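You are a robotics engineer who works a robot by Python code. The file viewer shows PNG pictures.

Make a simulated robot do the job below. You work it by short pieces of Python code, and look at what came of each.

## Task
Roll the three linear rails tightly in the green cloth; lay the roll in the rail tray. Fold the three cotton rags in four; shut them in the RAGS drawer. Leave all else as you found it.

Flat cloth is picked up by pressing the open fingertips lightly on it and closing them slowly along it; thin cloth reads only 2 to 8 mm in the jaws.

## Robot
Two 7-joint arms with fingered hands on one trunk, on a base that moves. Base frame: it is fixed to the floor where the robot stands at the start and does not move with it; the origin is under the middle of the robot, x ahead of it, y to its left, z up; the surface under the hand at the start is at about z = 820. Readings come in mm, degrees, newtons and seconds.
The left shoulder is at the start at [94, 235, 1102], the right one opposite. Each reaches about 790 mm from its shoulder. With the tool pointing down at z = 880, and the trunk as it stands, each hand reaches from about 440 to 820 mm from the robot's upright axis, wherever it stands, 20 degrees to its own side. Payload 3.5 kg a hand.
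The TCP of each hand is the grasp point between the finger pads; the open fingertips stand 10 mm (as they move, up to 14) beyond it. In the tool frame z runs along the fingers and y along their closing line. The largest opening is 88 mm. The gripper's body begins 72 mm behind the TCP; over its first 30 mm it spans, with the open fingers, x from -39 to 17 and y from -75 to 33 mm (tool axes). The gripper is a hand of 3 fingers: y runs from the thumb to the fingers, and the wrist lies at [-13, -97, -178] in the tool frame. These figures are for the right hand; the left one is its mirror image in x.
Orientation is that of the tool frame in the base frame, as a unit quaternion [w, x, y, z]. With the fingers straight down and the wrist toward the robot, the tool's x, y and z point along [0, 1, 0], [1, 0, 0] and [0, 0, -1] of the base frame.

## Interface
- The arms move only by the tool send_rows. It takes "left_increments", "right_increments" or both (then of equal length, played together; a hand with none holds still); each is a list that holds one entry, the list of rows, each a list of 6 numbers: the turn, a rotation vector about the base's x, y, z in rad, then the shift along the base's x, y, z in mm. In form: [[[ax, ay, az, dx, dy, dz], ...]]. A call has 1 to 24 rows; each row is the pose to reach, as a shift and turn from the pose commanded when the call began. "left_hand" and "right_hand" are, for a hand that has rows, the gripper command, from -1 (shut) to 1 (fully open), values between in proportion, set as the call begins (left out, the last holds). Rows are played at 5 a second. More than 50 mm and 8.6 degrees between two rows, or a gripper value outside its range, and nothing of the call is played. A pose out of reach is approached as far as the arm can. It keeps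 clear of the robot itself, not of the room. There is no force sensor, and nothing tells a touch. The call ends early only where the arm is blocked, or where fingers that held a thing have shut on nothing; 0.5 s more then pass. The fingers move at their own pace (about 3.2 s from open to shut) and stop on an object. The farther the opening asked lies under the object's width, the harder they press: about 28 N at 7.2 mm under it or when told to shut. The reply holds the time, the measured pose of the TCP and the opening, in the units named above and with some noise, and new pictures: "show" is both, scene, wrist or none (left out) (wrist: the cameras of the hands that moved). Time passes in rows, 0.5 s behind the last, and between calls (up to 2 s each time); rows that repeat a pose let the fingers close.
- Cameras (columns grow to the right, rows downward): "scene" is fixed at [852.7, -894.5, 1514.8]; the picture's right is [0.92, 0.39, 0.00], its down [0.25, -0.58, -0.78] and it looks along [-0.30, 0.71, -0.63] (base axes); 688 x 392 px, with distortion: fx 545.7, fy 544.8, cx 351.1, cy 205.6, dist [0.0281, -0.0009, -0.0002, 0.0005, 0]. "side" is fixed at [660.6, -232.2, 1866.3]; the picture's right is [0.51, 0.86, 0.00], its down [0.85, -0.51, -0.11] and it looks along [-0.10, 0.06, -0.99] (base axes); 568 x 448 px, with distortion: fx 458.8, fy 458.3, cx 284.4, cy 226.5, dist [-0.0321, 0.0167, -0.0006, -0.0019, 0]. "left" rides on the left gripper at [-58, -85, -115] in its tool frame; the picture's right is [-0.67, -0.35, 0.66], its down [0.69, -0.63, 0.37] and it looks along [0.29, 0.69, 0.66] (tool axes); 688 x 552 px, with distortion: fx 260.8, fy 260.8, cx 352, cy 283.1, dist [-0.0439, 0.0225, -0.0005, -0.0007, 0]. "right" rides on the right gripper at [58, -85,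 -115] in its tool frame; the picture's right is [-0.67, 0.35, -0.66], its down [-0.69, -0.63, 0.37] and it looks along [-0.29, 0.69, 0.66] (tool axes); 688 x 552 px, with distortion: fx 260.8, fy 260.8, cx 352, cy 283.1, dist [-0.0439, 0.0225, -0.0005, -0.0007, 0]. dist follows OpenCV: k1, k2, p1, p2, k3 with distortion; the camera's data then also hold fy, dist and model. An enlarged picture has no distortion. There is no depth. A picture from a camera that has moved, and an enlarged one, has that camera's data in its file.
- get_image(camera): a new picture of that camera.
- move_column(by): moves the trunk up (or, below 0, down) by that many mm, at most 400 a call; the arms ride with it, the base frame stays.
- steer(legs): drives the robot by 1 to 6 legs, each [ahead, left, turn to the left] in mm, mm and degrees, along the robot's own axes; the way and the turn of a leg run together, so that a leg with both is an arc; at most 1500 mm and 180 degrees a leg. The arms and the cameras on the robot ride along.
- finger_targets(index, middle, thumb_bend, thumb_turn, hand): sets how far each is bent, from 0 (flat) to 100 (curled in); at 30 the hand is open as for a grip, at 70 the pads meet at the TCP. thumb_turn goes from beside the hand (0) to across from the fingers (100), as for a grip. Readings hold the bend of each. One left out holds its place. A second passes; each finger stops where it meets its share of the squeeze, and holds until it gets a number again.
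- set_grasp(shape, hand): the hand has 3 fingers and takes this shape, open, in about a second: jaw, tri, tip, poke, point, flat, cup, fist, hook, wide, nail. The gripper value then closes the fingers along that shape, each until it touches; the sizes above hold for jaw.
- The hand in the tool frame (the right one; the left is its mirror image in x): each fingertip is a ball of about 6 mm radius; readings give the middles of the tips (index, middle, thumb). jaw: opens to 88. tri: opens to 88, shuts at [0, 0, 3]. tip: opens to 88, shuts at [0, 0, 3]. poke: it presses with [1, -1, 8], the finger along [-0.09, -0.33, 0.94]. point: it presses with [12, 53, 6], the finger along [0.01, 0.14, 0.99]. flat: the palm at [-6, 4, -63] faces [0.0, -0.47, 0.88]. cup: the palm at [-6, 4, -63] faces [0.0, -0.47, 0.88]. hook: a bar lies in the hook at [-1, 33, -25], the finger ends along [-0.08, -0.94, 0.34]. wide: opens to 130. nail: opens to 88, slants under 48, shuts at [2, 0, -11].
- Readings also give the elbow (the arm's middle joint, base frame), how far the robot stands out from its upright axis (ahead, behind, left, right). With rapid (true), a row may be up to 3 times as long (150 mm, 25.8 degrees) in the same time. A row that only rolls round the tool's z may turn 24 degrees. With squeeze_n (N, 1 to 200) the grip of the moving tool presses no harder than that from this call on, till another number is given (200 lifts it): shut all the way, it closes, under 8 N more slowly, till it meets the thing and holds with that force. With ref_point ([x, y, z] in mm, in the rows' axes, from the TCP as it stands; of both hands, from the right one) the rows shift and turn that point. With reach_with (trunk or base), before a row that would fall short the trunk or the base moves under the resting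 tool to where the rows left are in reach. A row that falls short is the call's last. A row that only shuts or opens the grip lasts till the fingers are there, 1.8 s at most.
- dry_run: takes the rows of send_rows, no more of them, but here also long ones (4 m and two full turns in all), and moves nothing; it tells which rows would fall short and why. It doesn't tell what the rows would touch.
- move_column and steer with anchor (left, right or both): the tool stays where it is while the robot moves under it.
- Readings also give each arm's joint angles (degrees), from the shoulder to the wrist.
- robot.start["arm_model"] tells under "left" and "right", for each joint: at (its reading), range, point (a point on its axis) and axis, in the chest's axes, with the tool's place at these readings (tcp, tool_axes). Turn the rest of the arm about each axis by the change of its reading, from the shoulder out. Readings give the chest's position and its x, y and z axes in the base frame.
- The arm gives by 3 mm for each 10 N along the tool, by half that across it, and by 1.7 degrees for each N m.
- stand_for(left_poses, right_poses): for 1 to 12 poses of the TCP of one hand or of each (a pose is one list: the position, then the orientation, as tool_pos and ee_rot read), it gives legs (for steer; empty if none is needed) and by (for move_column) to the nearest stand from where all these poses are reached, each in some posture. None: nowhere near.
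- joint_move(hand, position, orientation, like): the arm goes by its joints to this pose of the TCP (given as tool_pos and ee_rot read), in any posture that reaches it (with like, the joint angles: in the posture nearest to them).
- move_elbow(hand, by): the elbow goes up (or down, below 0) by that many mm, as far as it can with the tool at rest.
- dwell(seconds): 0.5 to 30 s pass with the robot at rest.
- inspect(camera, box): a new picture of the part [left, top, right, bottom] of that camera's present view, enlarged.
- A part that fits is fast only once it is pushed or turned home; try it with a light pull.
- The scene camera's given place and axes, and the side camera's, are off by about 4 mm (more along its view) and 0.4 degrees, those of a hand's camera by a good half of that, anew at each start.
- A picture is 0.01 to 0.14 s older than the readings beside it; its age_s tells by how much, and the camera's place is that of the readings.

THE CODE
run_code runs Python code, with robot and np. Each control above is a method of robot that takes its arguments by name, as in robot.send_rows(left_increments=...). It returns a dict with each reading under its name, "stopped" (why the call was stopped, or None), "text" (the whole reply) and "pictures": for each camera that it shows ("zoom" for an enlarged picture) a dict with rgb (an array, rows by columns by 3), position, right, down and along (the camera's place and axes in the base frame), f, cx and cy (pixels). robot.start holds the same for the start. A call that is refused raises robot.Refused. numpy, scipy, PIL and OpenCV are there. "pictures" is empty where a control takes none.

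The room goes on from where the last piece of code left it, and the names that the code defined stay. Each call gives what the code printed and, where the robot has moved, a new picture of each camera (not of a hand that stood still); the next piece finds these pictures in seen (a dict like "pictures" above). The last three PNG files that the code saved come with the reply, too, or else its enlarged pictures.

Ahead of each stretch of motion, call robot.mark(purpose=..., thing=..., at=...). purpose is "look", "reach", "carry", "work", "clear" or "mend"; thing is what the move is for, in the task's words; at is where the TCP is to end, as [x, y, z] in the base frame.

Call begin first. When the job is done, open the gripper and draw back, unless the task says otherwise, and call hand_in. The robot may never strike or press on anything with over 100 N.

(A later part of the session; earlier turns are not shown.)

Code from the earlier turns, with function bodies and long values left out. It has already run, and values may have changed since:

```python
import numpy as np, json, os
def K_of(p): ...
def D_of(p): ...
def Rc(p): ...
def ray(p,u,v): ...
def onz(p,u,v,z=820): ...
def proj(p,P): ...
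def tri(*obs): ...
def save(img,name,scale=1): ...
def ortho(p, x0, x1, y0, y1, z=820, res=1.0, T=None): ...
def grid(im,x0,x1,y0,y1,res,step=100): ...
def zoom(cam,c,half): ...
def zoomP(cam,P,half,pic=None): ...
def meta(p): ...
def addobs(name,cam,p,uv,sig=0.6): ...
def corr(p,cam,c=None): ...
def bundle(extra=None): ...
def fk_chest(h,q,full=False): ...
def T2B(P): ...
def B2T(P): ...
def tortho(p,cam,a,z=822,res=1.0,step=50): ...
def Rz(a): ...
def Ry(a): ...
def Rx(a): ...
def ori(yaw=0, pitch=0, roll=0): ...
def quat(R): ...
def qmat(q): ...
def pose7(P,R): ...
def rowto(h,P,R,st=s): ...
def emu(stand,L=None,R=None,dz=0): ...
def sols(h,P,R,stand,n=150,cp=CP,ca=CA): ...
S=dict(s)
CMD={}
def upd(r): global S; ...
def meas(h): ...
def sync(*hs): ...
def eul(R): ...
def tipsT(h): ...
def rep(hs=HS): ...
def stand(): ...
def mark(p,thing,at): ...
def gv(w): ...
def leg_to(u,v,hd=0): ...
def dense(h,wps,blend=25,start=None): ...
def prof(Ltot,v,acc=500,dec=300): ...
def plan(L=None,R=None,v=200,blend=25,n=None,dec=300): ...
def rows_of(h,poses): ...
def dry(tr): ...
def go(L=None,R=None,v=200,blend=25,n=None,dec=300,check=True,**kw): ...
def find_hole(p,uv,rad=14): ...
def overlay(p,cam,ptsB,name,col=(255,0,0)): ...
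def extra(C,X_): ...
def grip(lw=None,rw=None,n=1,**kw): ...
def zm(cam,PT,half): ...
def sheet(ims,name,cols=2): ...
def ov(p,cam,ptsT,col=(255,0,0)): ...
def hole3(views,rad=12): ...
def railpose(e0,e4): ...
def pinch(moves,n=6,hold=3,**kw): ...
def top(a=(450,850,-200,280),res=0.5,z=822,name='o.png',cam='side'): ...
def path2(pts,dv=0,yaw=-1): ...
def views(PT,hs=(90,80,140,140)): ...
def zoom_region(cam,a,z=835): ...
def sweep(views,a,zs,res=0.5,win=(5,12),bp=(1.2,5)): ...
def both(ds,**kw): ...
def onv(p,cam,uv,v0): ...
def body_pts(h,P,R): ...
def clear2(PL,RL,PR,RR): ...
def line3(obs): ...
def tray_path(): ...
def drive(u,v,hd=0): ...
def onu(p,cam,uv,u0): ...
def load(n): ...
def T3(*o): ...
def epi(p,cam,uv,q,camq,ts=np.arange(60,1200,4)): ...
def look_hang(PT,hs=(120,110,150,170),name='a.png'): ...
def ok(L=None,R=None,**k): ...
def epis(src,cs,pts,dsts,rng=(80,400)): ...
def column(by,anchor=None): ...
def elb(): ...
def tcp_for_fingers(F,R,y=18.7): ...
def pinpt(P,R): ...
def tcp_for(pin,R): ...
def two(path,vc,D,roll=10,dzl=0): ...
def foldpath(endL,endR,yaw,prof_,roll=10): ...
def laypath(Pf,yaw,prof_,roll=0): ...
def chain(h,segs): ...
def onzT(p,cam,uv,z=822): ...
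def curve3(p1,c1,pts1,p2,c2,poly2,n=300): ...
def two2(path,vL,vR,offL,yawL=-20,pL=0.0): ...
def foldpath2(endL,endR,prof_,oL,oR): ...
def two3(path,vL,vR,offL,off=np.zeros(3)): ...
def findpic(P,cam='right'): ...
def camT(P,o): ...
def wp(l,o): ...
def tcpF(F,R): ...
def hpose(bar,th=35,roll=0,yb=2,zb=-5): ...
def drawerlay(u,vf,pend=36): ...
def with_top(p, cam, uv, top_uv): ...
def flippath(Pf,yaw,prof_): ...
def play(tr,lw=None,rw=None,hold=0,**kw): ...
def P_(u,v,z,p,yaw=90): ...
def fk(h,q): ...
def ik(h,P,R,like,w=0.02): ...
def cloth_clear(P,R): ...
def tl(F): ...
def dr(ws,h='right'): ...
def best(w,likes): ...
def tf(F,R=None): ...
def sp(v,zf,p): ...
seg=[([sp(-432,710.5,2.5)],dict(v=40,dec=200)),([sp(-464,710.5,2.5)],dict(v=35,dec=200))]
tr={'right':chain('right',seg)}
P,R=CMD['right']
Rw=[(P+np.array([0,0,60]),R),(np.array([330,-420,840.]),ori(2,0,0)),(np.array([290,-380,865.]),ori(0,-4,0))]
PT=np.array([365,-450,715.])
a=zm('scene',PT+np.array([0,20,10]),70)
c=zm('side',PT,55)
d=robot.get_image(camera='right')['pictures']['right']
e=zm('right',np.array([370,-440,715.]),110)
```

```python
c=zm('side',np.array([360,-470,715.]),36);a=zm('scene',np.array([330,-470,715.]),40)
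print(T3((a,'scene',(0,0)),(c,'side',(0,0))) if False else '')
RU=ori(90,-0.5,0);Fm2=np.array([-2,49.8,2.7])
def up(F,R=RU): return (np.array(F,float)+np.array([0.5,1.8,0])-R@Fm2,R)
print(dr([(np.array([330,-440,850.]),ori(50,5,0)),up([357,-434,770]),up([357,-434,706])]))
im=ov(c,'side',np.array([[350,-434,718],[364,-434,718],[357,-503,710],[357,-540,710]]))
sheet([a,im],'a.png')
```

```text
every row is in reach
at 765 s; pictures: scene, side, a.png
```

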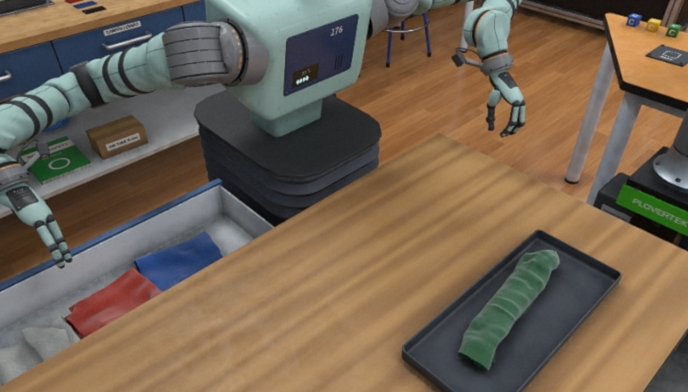

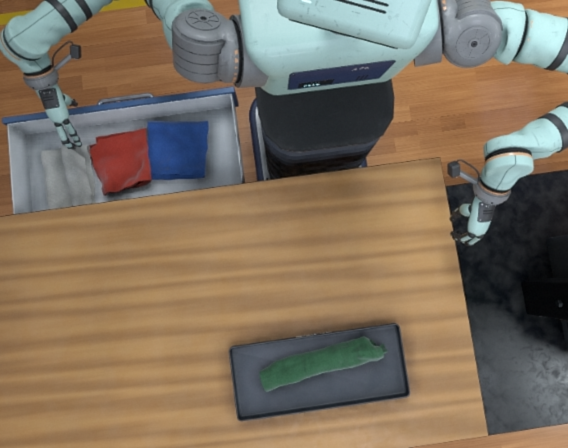

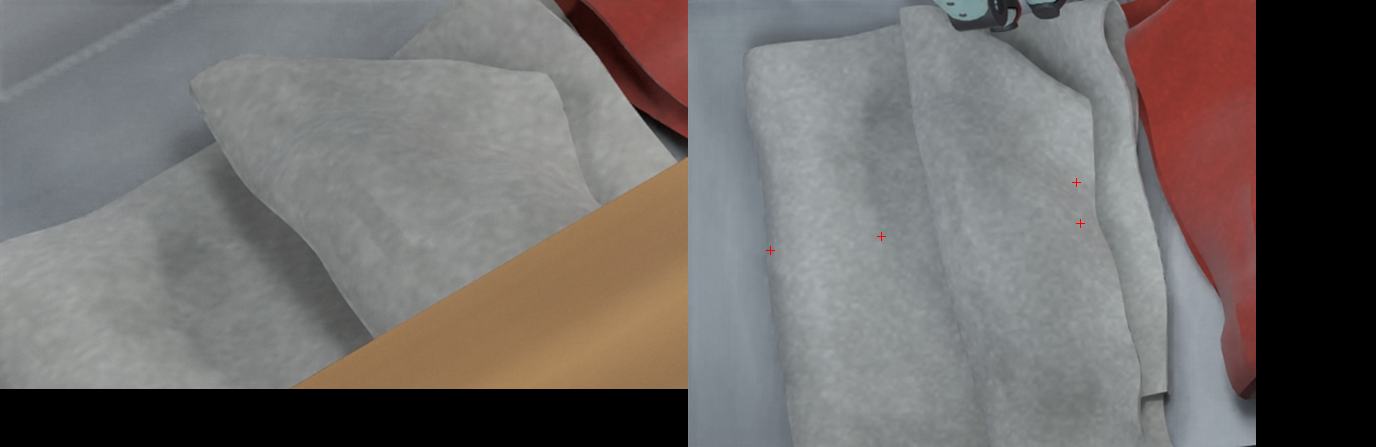

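```python
RU=ori(93,-0.5,0)
mark('work','grey rag',up([365,-438,707],RU)[0])
go(R=[(np.array([330,-440,850.]),ori(50,5,0)),up([365,-438,775],RU)],v=200)
r=upd(robot.finger_targets(index=30,middle=30,thumb_bend=60,hand='right'));rep(['right']);print(S['right_fingertips'])
print(tipsT('right'))
```

```text
dry(16 rows): every row is in reach
right joints allow a turn about the tool's z of: [230.0, -110.0]
R t=769.0 [ 365.6 -487.9  776.3] ypr [93.  -0.9 -0.1] dev [-0.5 -1.8 -1. ] w 87.1 bend [31.0, 30.0, 33.0, 97.0] q [ -14   71   27   45  156 -147  -89]
R t=770.1 [ 365.9 -488.2  776.6] ypr [92.9 -0.9 -0.1] dev [-0.2 -2.1 -0.7] w 51.8 bend [31.0, 30.0, 50.0, 97.0] q [ -14   71   27   45  156 -147  -88]
[[5.1, 47.8, 3.5], [-8.6, 50.8, 3.0], [5.3, -19.1, 3.0]]
[[ 358.431 -440.633  773.881]
 [ 371.961 -436.95   774.446]
 [ 361.625 -507.456  773.28 ]]
at 770 s; pictures: scene, right, side
```

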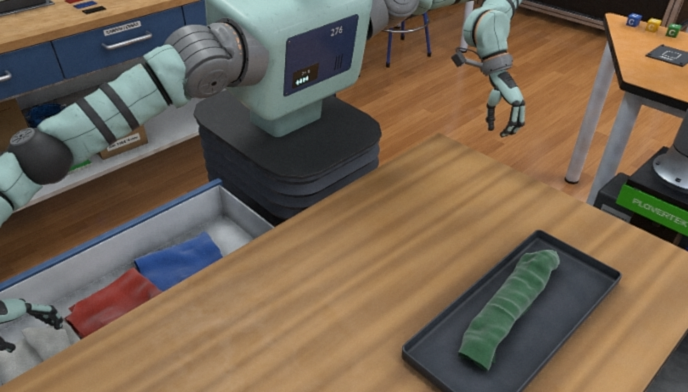

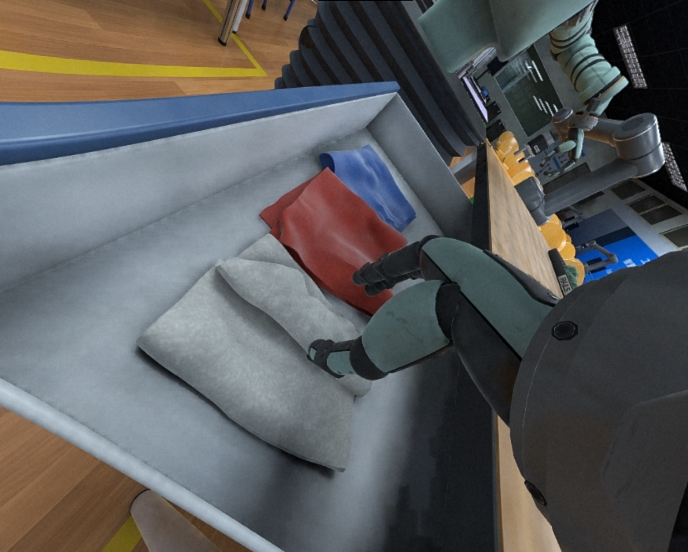

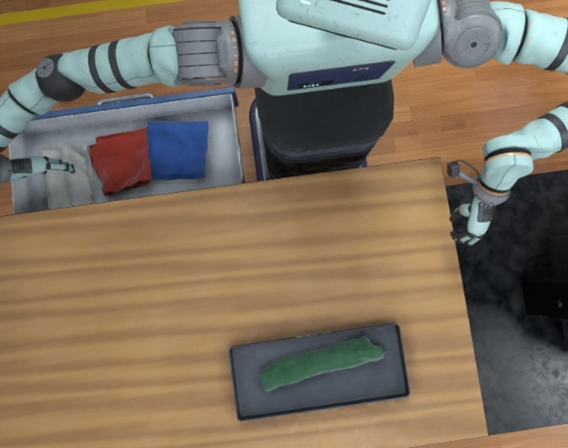

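```python
RU=ori(93,0.2,0)
seg=[([up([365,-436.5,735],RU)],dict(v=120,dec=400)),([up([365,-436.5,708],RU)],dict(v=40,dec=200))]
tr={'right':chain('right',seg)};assert dry(tr)
play(tr);print(tipsT('right'),S['right_fingertips'])
e0=zm('right',np.array([360,-480,710.]),250)
r=upd(robot.finger_targets(thumb_bend=26,hand='right'));rep(['right']);print(tipsT('right'),S['right_fingertips'])
e=zm('right',np.array([360,-480,710.]),250);c=zm('side',np.array([360,-480,715.]),45);a=zm('scene',np.array([330,-470,715.]),50)
sheet([a,c,e0,e],'a.png')
```

```text
dry(8 rows): every row is in reach
right joints allow a turn about the tool's z of: [310.0, -100.0]
R t=772.1 [ 365.6 -486.4  711.7] ypr [92.9 -0.4 -0.1] dev [-0.5 -1.8  0.8] w 52.1 bend [31.0, 30.0, 49.0, 97.0] q [  -1   65   26   32  136 -142 -102]
[[ 358.099 -438.849  708.494]
 [ 371.628 -435.161  709.026]
 [ 361.292 -505.675  708.576]] [[5.1, 47.8, 3.5], [-8.6, 50.8, 3.0], [5.3, -19.1, 3.0]]
R t=772.9 [ 365.6 -486.7  709.8] ypr [92.9 -0.4 -0.1] dev [-0.5 -2.1 -1.1] w 86.1 bend [31.0, 30.0, 34.0, 97.0] q [  -1   64   26   32  136 -141 -102]
[[ 358.123 -439.165  706.594]
 [ 371.653 -435.477  707.126]
 [ 367.389 -538.843  709.473]] [[5.1, 47.8, 3.5], [-8.6, 50.8, 3.0], [0.9, -52.2, 0.0]]
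at 773 s; pictures: scene, right, side, a.png
```

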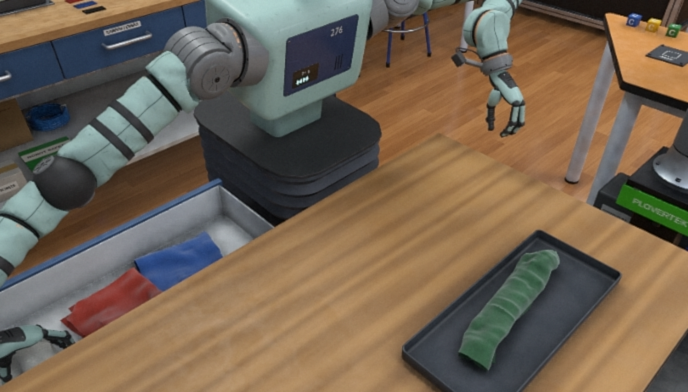

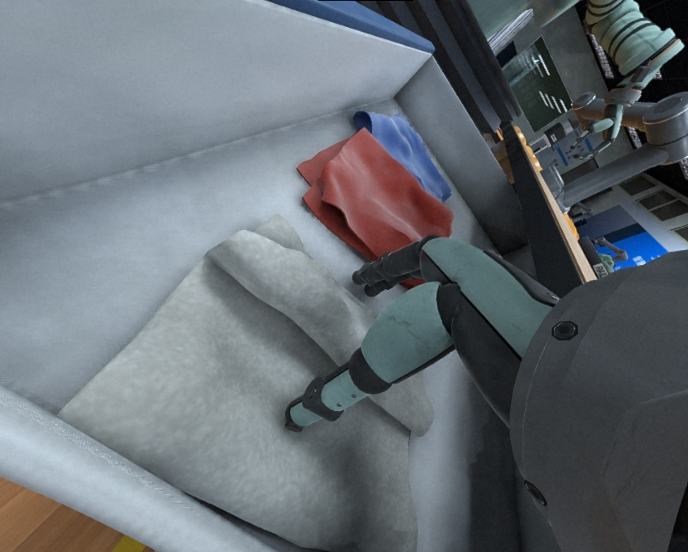

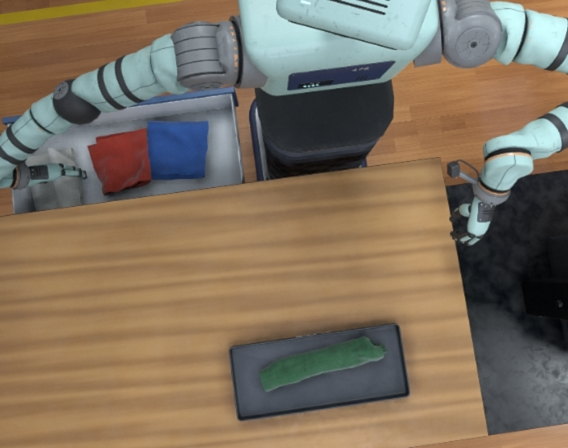

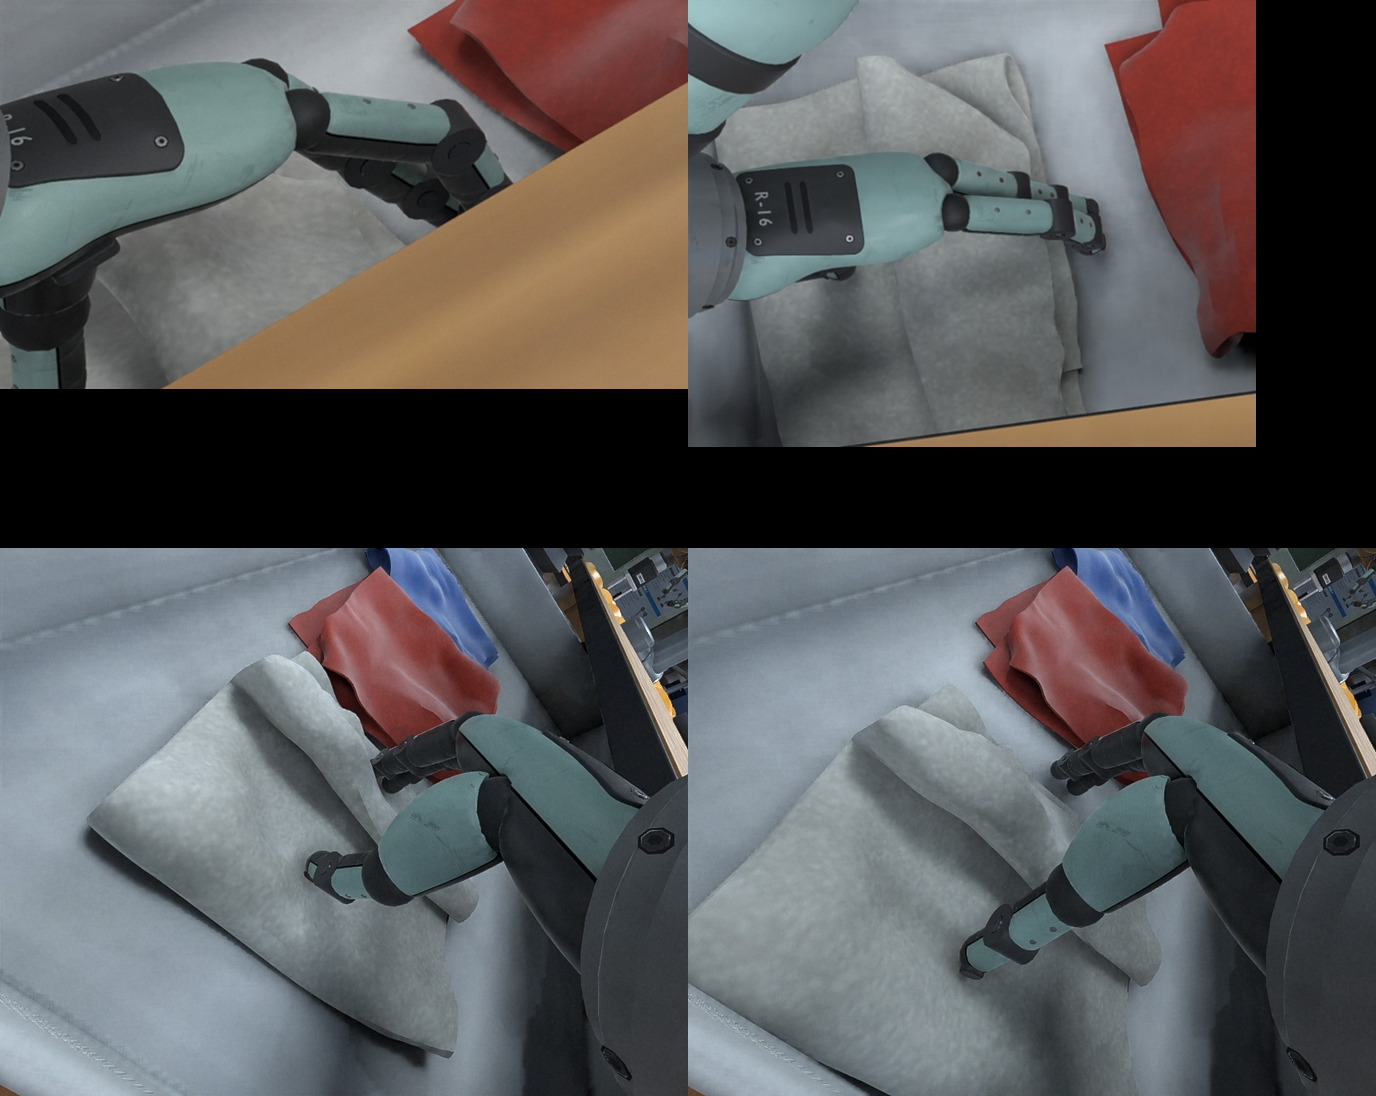

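```python
Tm=np.array(S['right_fingertips'][2]);R1=ori(93,-1.6,0)
def tp(F,R): return (np.array(F,float)+np.array([0.5,2.0,0.8])-R@Tm,R)
s1=[tp([367.4,-538.8,706.6],R1)];s2=[tp([366.5,-515,706.6],R1)]
s3=[(s2[0][0]+np.array([0,0,34]),ori(93,1,0))]
print(dr(s1+s2+s3+[up([365,-443,706],ori(93,2.5,0))]))
tr={'right':chain('right',[(s1,dict(v=30,dec=200)),(s2,dict(v=35,dec=200)),(s3,dict(v=90,dec=300))])};assert dry(tr)
play(tr)
r=upd(robot.finger_targets(thumb_bend=60,hand='right'));print(tipsT('right'),S['right_fingertips'])
e=zm('right',np.array([360,-480,710.]),220);c=zm('side',np.array([360,-480,715.]),45)
sheet([e,c],'a.png')
```

```text
every row is in reach
dry(11 rows): every row is in reach
right joints allow a turn about the tool's z of: [320.0, -110.0]
R t=775.4 [ 365.  -462.7  742.3] ypr [92.8  0.2 -0. ] dev [-0.2 -1.9 -0.6] w 87.1 bend [31.0, 30.0, 34.0, 97.0] q [ -17   63   32   55  147 -140  -88]
[[ 357.404 -415.197  738.404]
 [ 370.941 -411.532  738.903]
 [ 360.152 -481.741  739.435]] [[5.1, 47.8, 3.5], [-8.6, 50.8, 3.0], [5.6, -18.8, 2.6]]
at 777 s; pictures: scene, right, side, a.png
```

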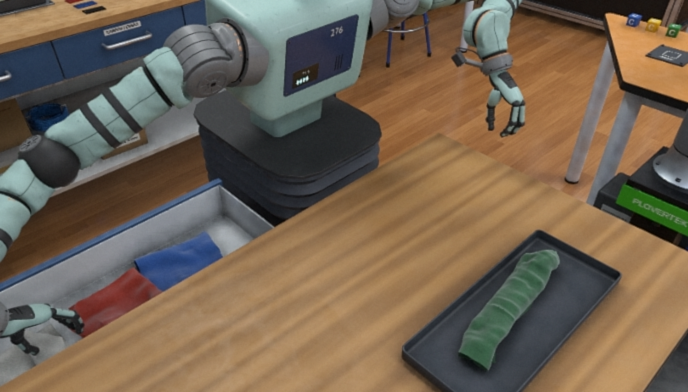

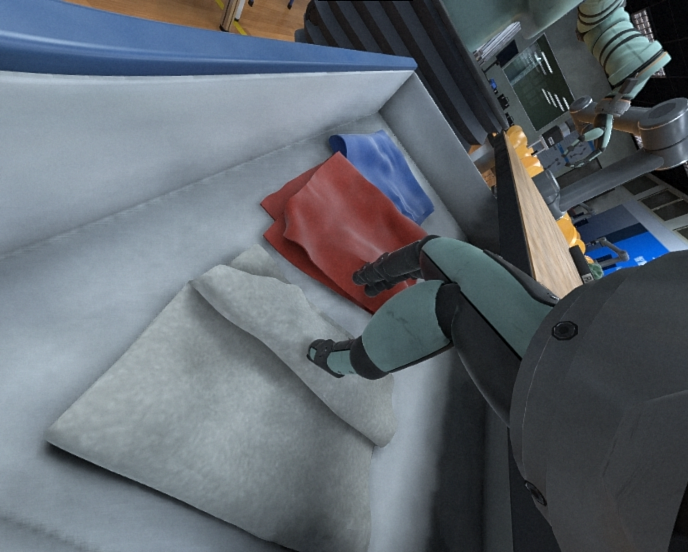

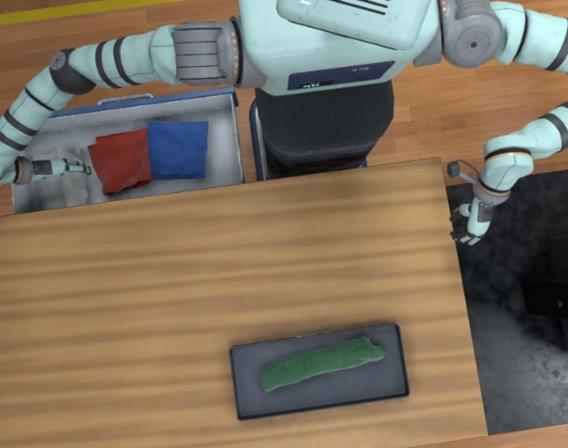

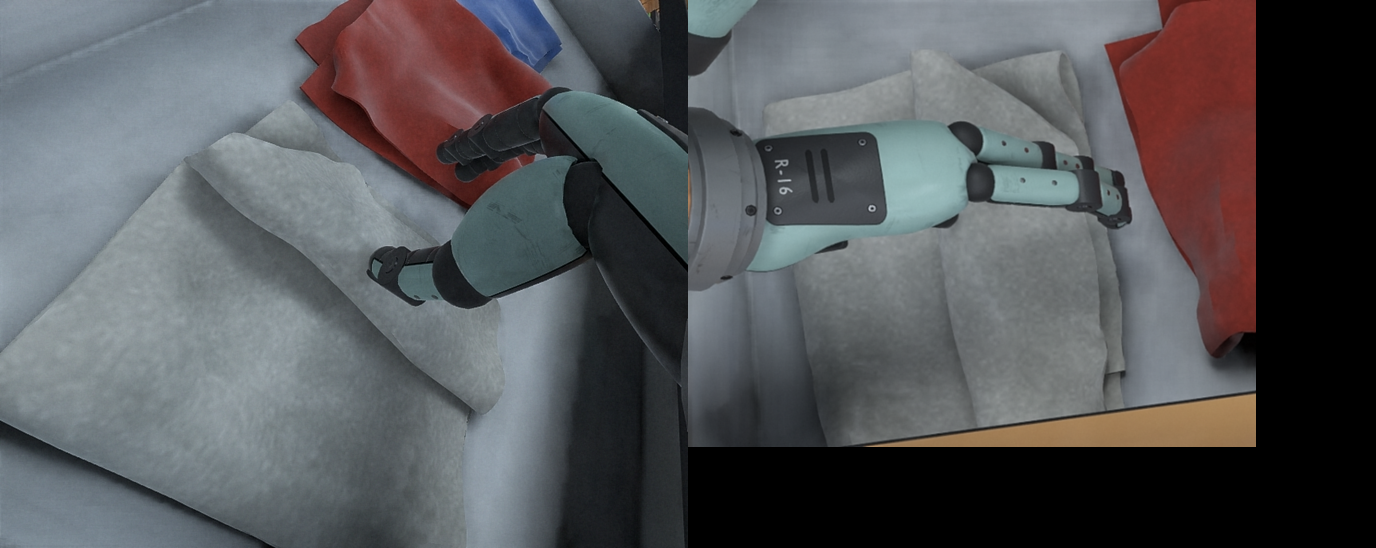

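```python
for n_,uv,z in[('flap edge',(412,265),714),('flap edge',(416,330),712),('crest',(256,275),724),('crest',(270,340),720),('fold',(112,290),712),('lower end',(428,270),706)]:
    print(n_,np.round(onzT(c,'side',uv,z)))
```

```text
flap edge [ 384. -431.  714.]
flap edge [ 411. -432.  712.]
crest [ 382. -490.  724.]
crest [ 409. -489.  720.]
fold [ 377. -555.  712.]
lower end [ 385. -428.  706.]
at 777 s; pictures: none, as the robot has not moved
```

```python
RU=ori(93,0.6,0)
seg=[([up([368,-440,742],RU),up([368,-446,728],RU)],dict(v=90,dec=400,blend=8)),([up([368,-446,705.6],RU)],dict(v=40,dec=200))]
tr={'right':chain('right',seg)};assert dry(tr)
play(tr);print(tipsT('right'),S['right_fingertips'])
e0=zm('right',np.array([360,-480,710.]),250);c0_=zm('side',np.array([360,-480,715.]),45)
r=upd(robot.finger_targets(thumb_bend=42,hand='right'));rep(['right']);print(tipsT('right'),S['right_fingertips'])
e=zm('right',np.array([360,-480,710.]),250);c=zm('side',np.array([360,-480,715.]),45)
sheet([c0_,c,e0,e],'a.png')
```

```text
dry(8 rows): every row is in reach
right joints allow a turn about the tool's z of: [310.0, -100.0]
R t=778.4 [ 368.9 -496.1  711.3] ypr [92.8  0.1 -0.1] dev [-0.3 -2.   2.5] w 51.8 bend [31.0, 30.0, 49.0, 98.0] q [   7   66   25   20  129 -141 -108]
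[[ 361.438 -448.566  707.711]
 [ 374.974 -444.901  708.238]
 [ 365.067 -514.766  709.019]] [[5.1, 47.8, 3.5], [-8.6, 50.8, 3.0], [4.7, -18.5, 2.3]]
R t=779.3 [ 369.  -495.8  711. ] ypr [92.9 -0.1 -0.1] dev [-0.1 -1.8  2.2] w 68.6 bend [31.0, 31.0, 43.0, 97.0] q [   7   66   25   20  129 -141 -108]
[[ 361.447 -448.305  707.602]
 [ 375.388 -446.797  708.127]
 [ 367.14  -530.823  707.913]] [[5.1, 47.8, 3.5], [-8.9, 48.6, 3.0], [3.6, -34.9, 3.0]]
at 779 s; pictures: scene, right, side, a.png
```

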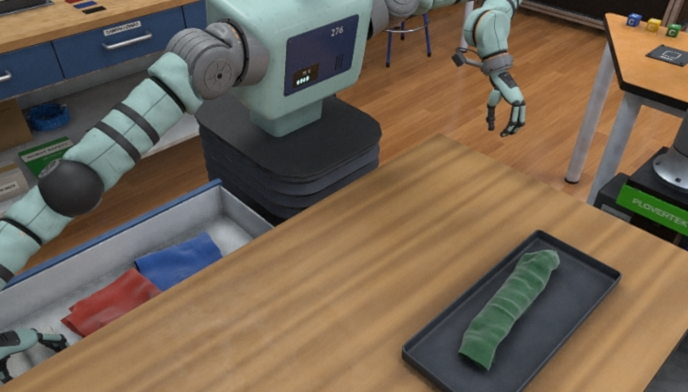

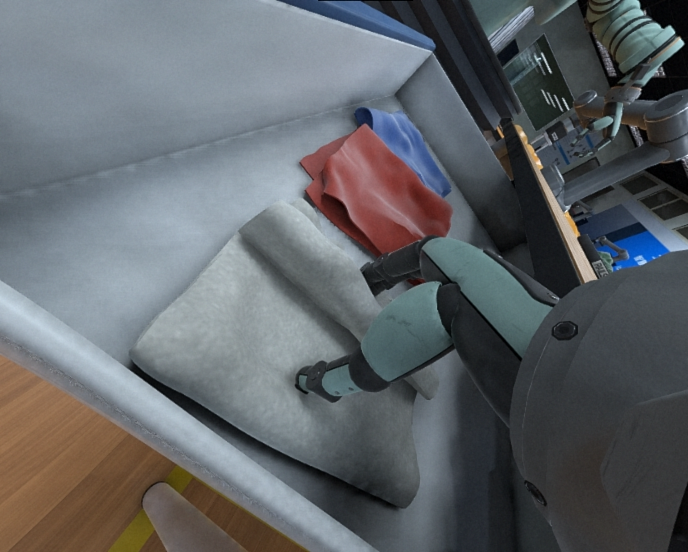

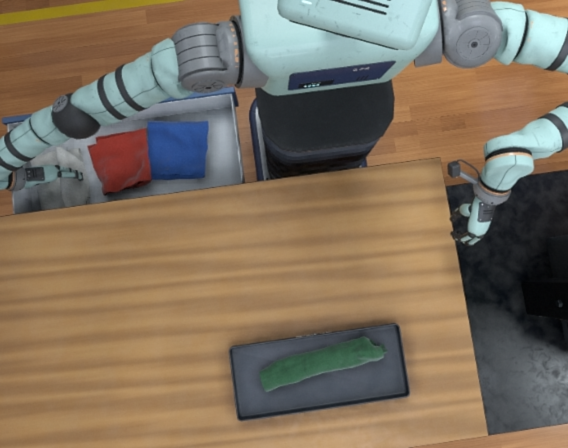

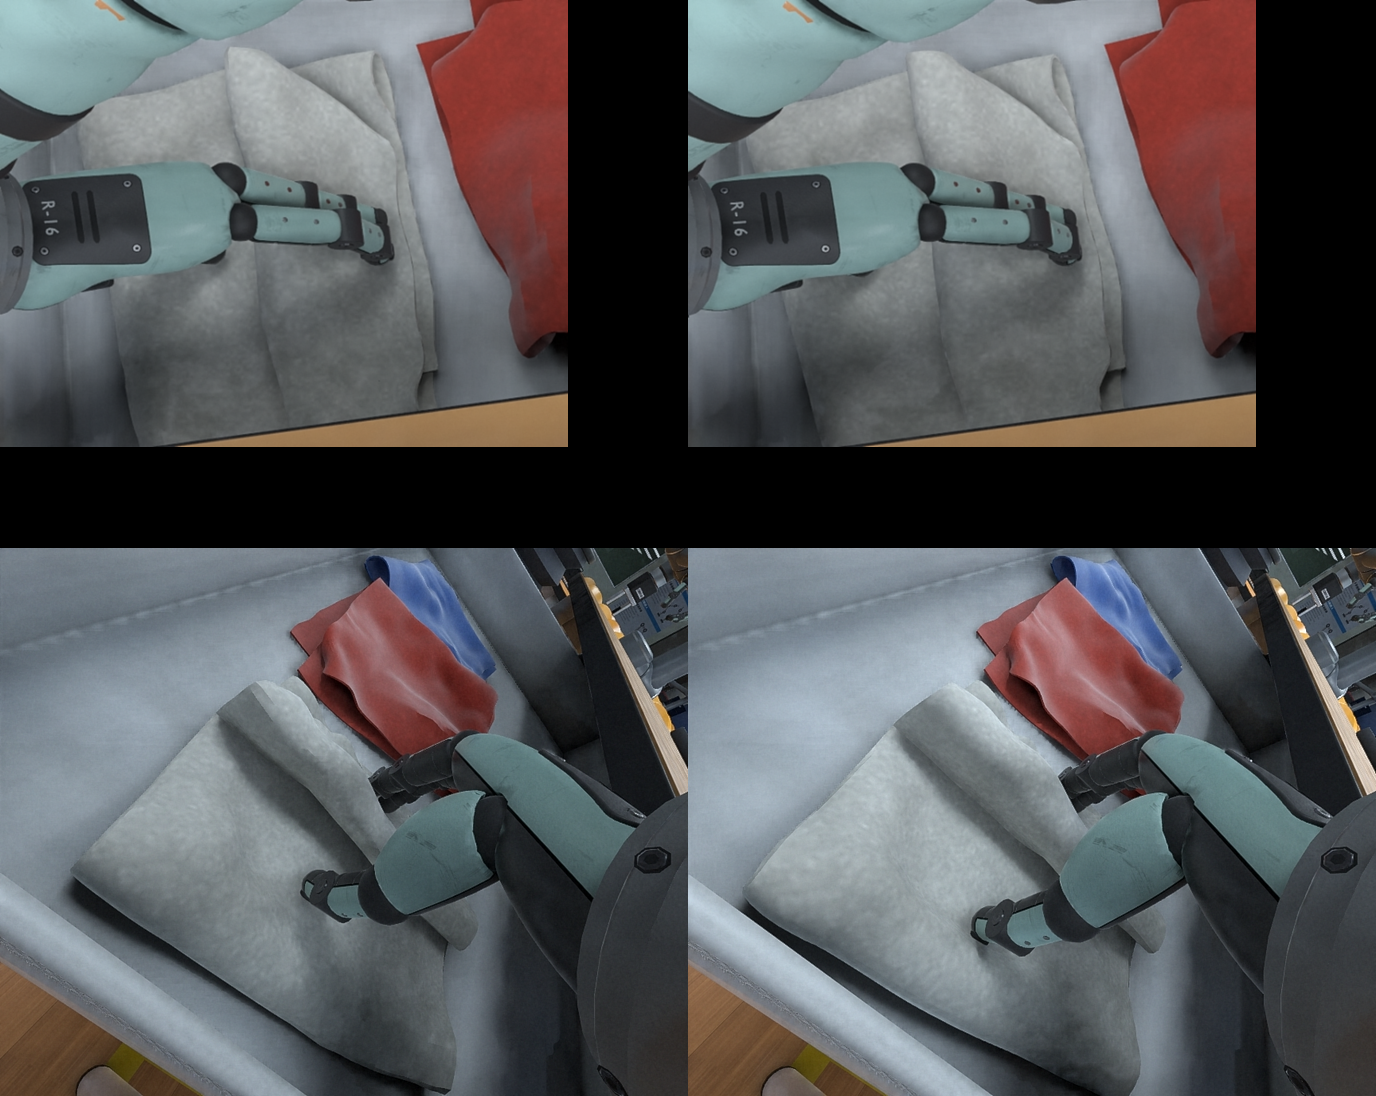

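```python
w=up([368,-446,705.6],ori(93,0.0,0));print(dr([w,up([368,-446,705.6],ori(93,-1.2,0))]))
play({'right':[w]})
r=upd(robot.finger_targets(thumb_bend=27,hand='right'));rep(['right']);print(tipsT('right'),S['right_fingertips'])
e0=e;c0_=c
e=zm('right',np.array([360,-480,710.]),250);c=zm('side',np.array([360,-480,715.]),45)
sheet([c0_,c,e0,e],'a.png')
```

```text
every row is in reach
right joints allow a turn about the tool's z of: [20.0, -100.0]
R t=780.1 [ 368.8 -495.5  710.8] ypr [92.8 -0.5 -0. ] dev [-0.3 -1.5  2.5] w 69.3 bend [31.0, 31.0, 42.0, 97.0] q [  13   67   31   12  117 -141 -113]
R t=781.1 [ 368.8 -494.7  710.2] ypr [92.9 -0.8 -0.1] dev [-0.3 -0.6  1.9] w 85.0 bend [31.0, 31.0, 33.0, 97.0] q [  13   67   31   11  117 -142 -113]
[[ 361.292 -447.137  707.385]
 [ 375.233 -445.636  707.917]
 [ 371.332 -546.273  707.852]] [[5.1, 47.8, 3.5], [-8.9, 48.6, 3.0], [0.1, -51.7, 1.6]]
at 781 s; pictures: scene, right, side, a.png
```

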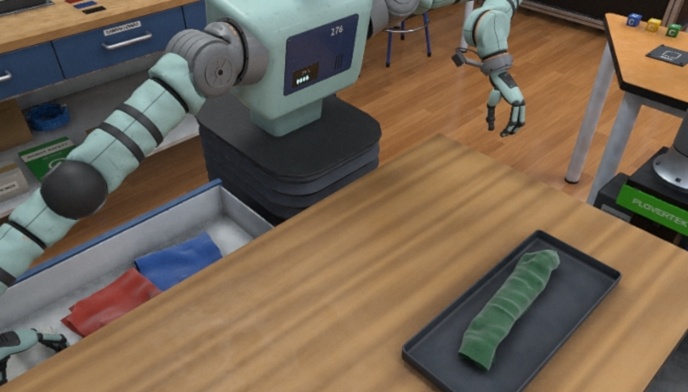

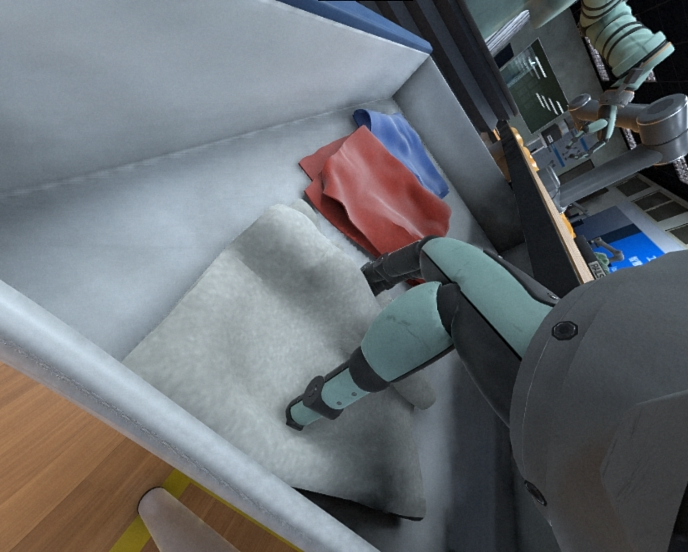

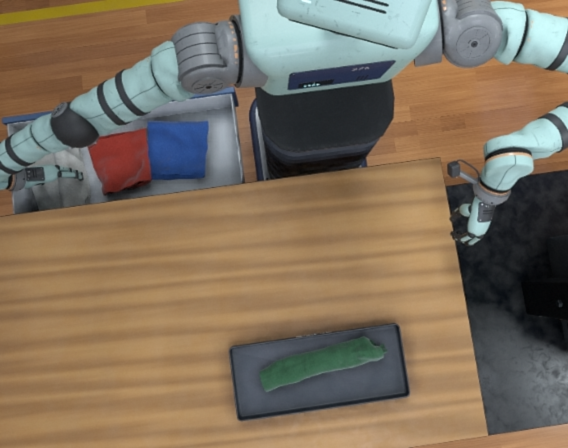

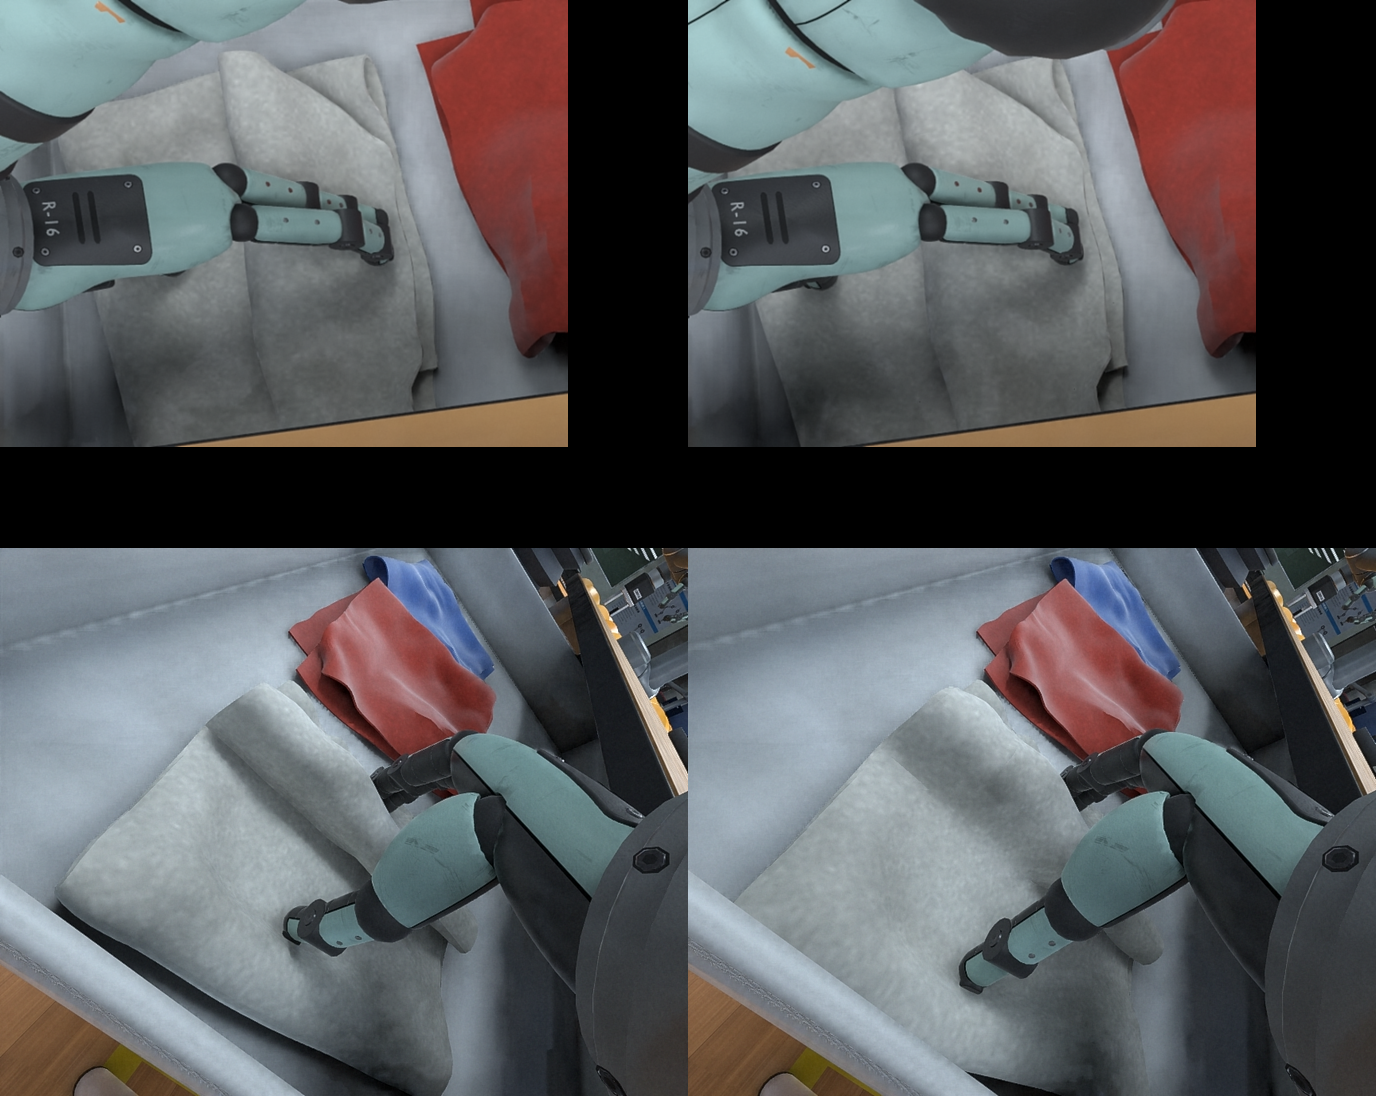

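```python
s1=[up([367.3,-432,705.8],ori(93,-0.3,0))];s2=[up([367.3,-432,706.2],ori(93,7,0))]
tr={'right':chain('right',[(s1,dict(v=35,dec=200)),(s2,dict(v=120,dec=400))])};assert dry(tr)
play(tr);print(tipsT('right'))
r=upd(robot.finger_targets(thumb_bend=48,hand='right'))
go(R=[up([367.3,-432,705.6],ori(93,0.4,0))],v=100,dec=300);print(tipsT('right'),S['right_fingertips'])
e0=zm('right',np.array([360,-470,710.]),250);c0_=zm('side',np.array([360,-480,715.]),45)
r=upd(robot.finger_targets(thumb_bend=28,hand='right'));rep(['right']);print(tipsT('right'),S['right_fingertips'])
e=zm('right',np.array([360,-470,710.]),250);c=zm('side',np.array([360,-480,715.]),45)
sheet([c0_,c,e0,e],'a.png')
```

```text
dry(6 rows): every row is in reach
right joints allow a turn about the tool's z of: [330.0, -110.0]
R t=782.6 [ 368.1 -480.5  716.3] ypr [93.1  6.  -0.1] dev [-0.2 -1.2  1.4] w 85.4 bend [31.0, 31.0, 33.0, 97.0] q [ -10   58   38   52  129 -139  -93]
[[ 360.494 -433.683  707.788]
 [ 374.426 -432.075  708.231]
 [ 370.835 -532.017  720.138]]
dry(4 rows): every row is in reach
right joints allow a turn about the tool's z of: [310.0, -100.0]
R t=784.6 [ 368.3 -481.2  710.8] ypr [92.9 -0.3 -0.3] dev [-0.1 -1.2  2.2] w 64.8 bend [31.0, 31.0, 52.0, 97.0] q [  -1   61   34   35  133 -146  -96]
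[[ 360.815 -433.691  707.512]
 [ 374.754 -432.185  708.089]
 [ 366.531 -512.807  708.125]] [[5.1, 47.8, 3.5], [-8.9, 48.6, 3.0], [3.4, -31.5, 2.5]]
R t=785.5 [ 368.4 -481.1  710.3] ypr [92.9 -0.4 -0.3] dev [ 0.  -1.1  1.7] w 84.0 bend [31.0, 31.0, 30.0, 97.0] q [  -1   62   34   35  133 -146  -96]
[[ 360.905 -433.646  707.108]
 [ 374.844 -432.141  707.681]
 [ 370.955 -531.177  709.052]] [[5.1, 47.8, 3.5], [-8.9, 48.6, 3.0], [0.0, -50.1, 0.9]]
at 785 s; pictures: scene, right, side, a.png
```

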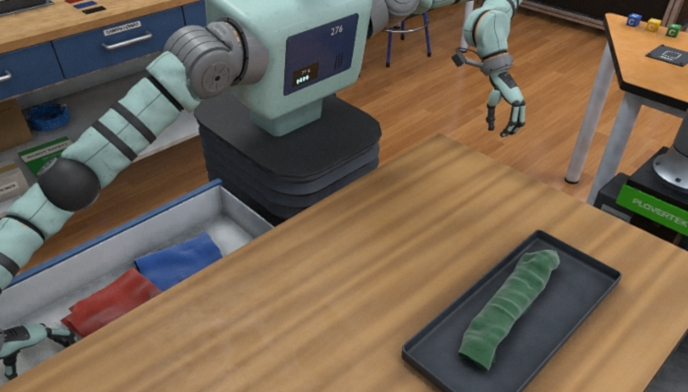

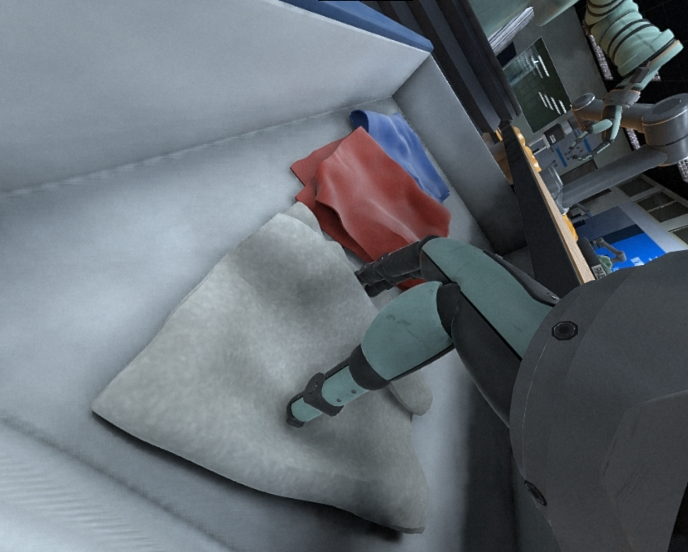

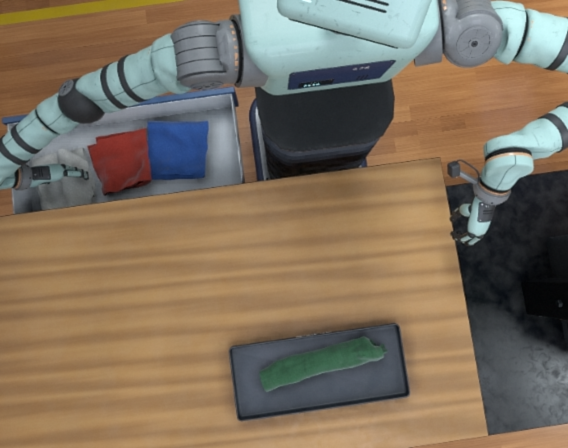

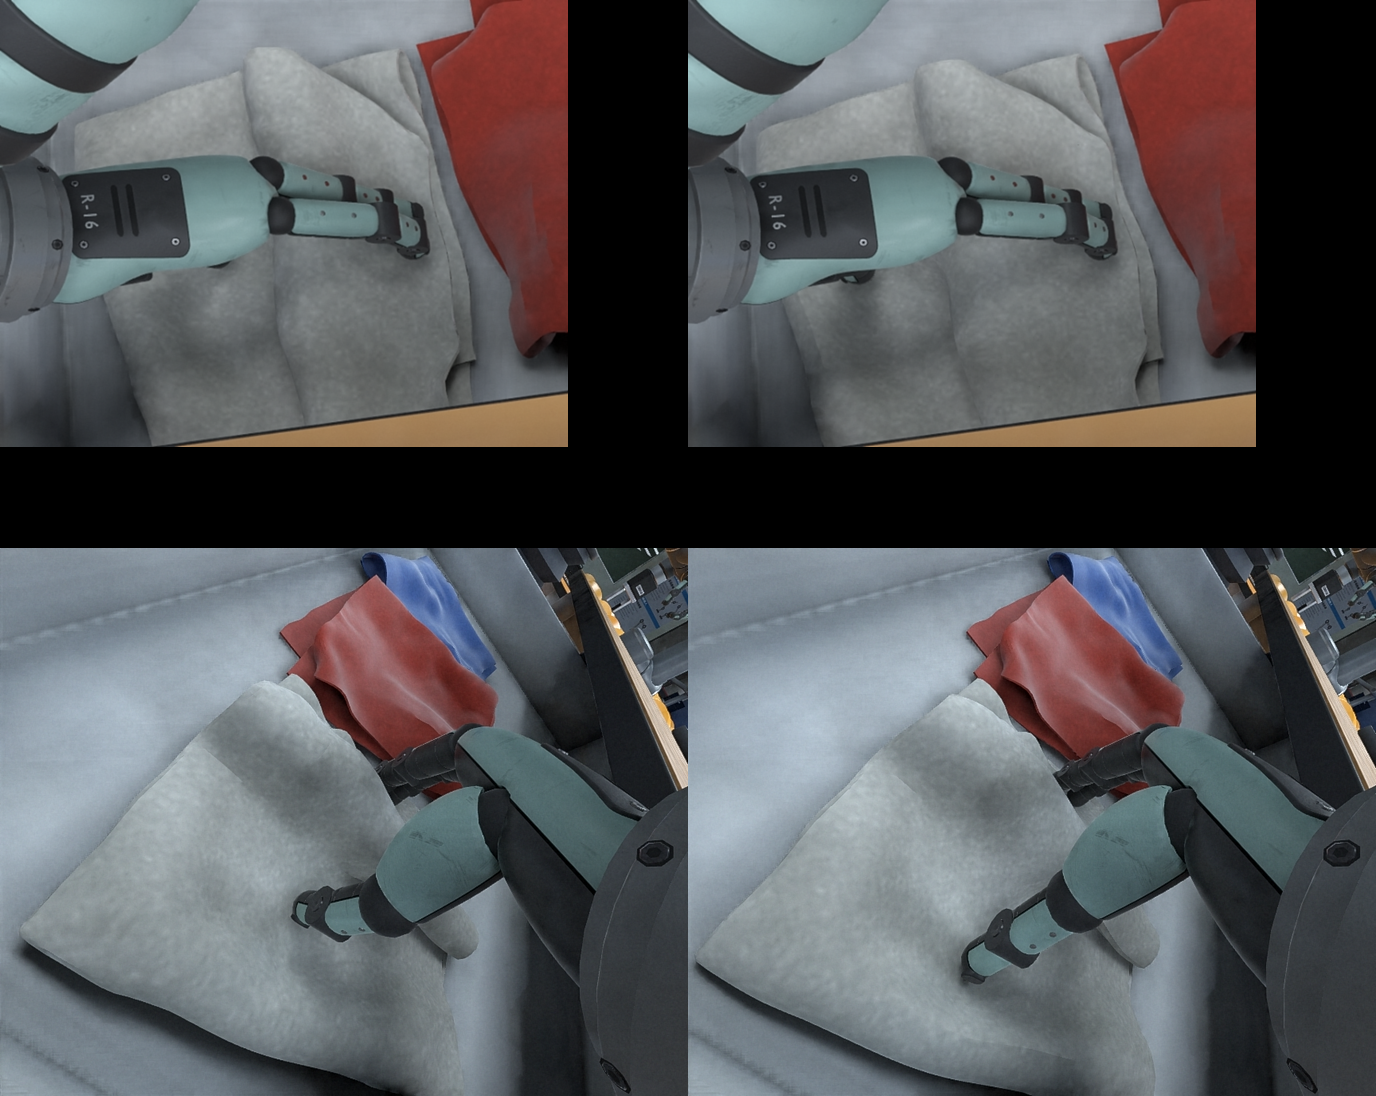

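```python
P,R=CMD['right']
Rw=[(P+np.array([0,6,55]),ori(93,4,0)),(np.array([340,-455,840.]),ori(75,10,0)),(np.array([280,-440,880.]),ori(50,8,0))]
assert ok(R=Rw,v=160)
mark('clear','grey rag',[280,-440,880])
go(R=Rw,v=160);elb()
PT=np.array([365,-480,715.])
a=zm('scene',PT+np.array([0,20,10]),60);c=zm('side',PT,50);d=robot.get_image(camera='right')['pictures']['right'];e=zm('right',np.array([370,-470,715.]),110)
sheet([a,c,d,e],'a.png')
im=top((200,500,-640,-60),0.6,z=712,name='t.png')
```

```text
dry(12 rows): every row is in reach
right joints allow a turn about the tool's z of: [170.0, -170.0]
R t=788.1 [ 280.3 -441.7  879.7] ypr [50.   7.6 -0.1] dev [ 0.3 -1.7 -0.3] w 85.0 bend [31.0, 30.0, 30.0, 97.0] q [ -53   50   66   88  151 -122  -54]
elbows [[410.0, 714.0, 1113.0], [78.0, -269.0, 1054.0]]
at 788 s; pictures: scene, right, side, a.png, t.png
```

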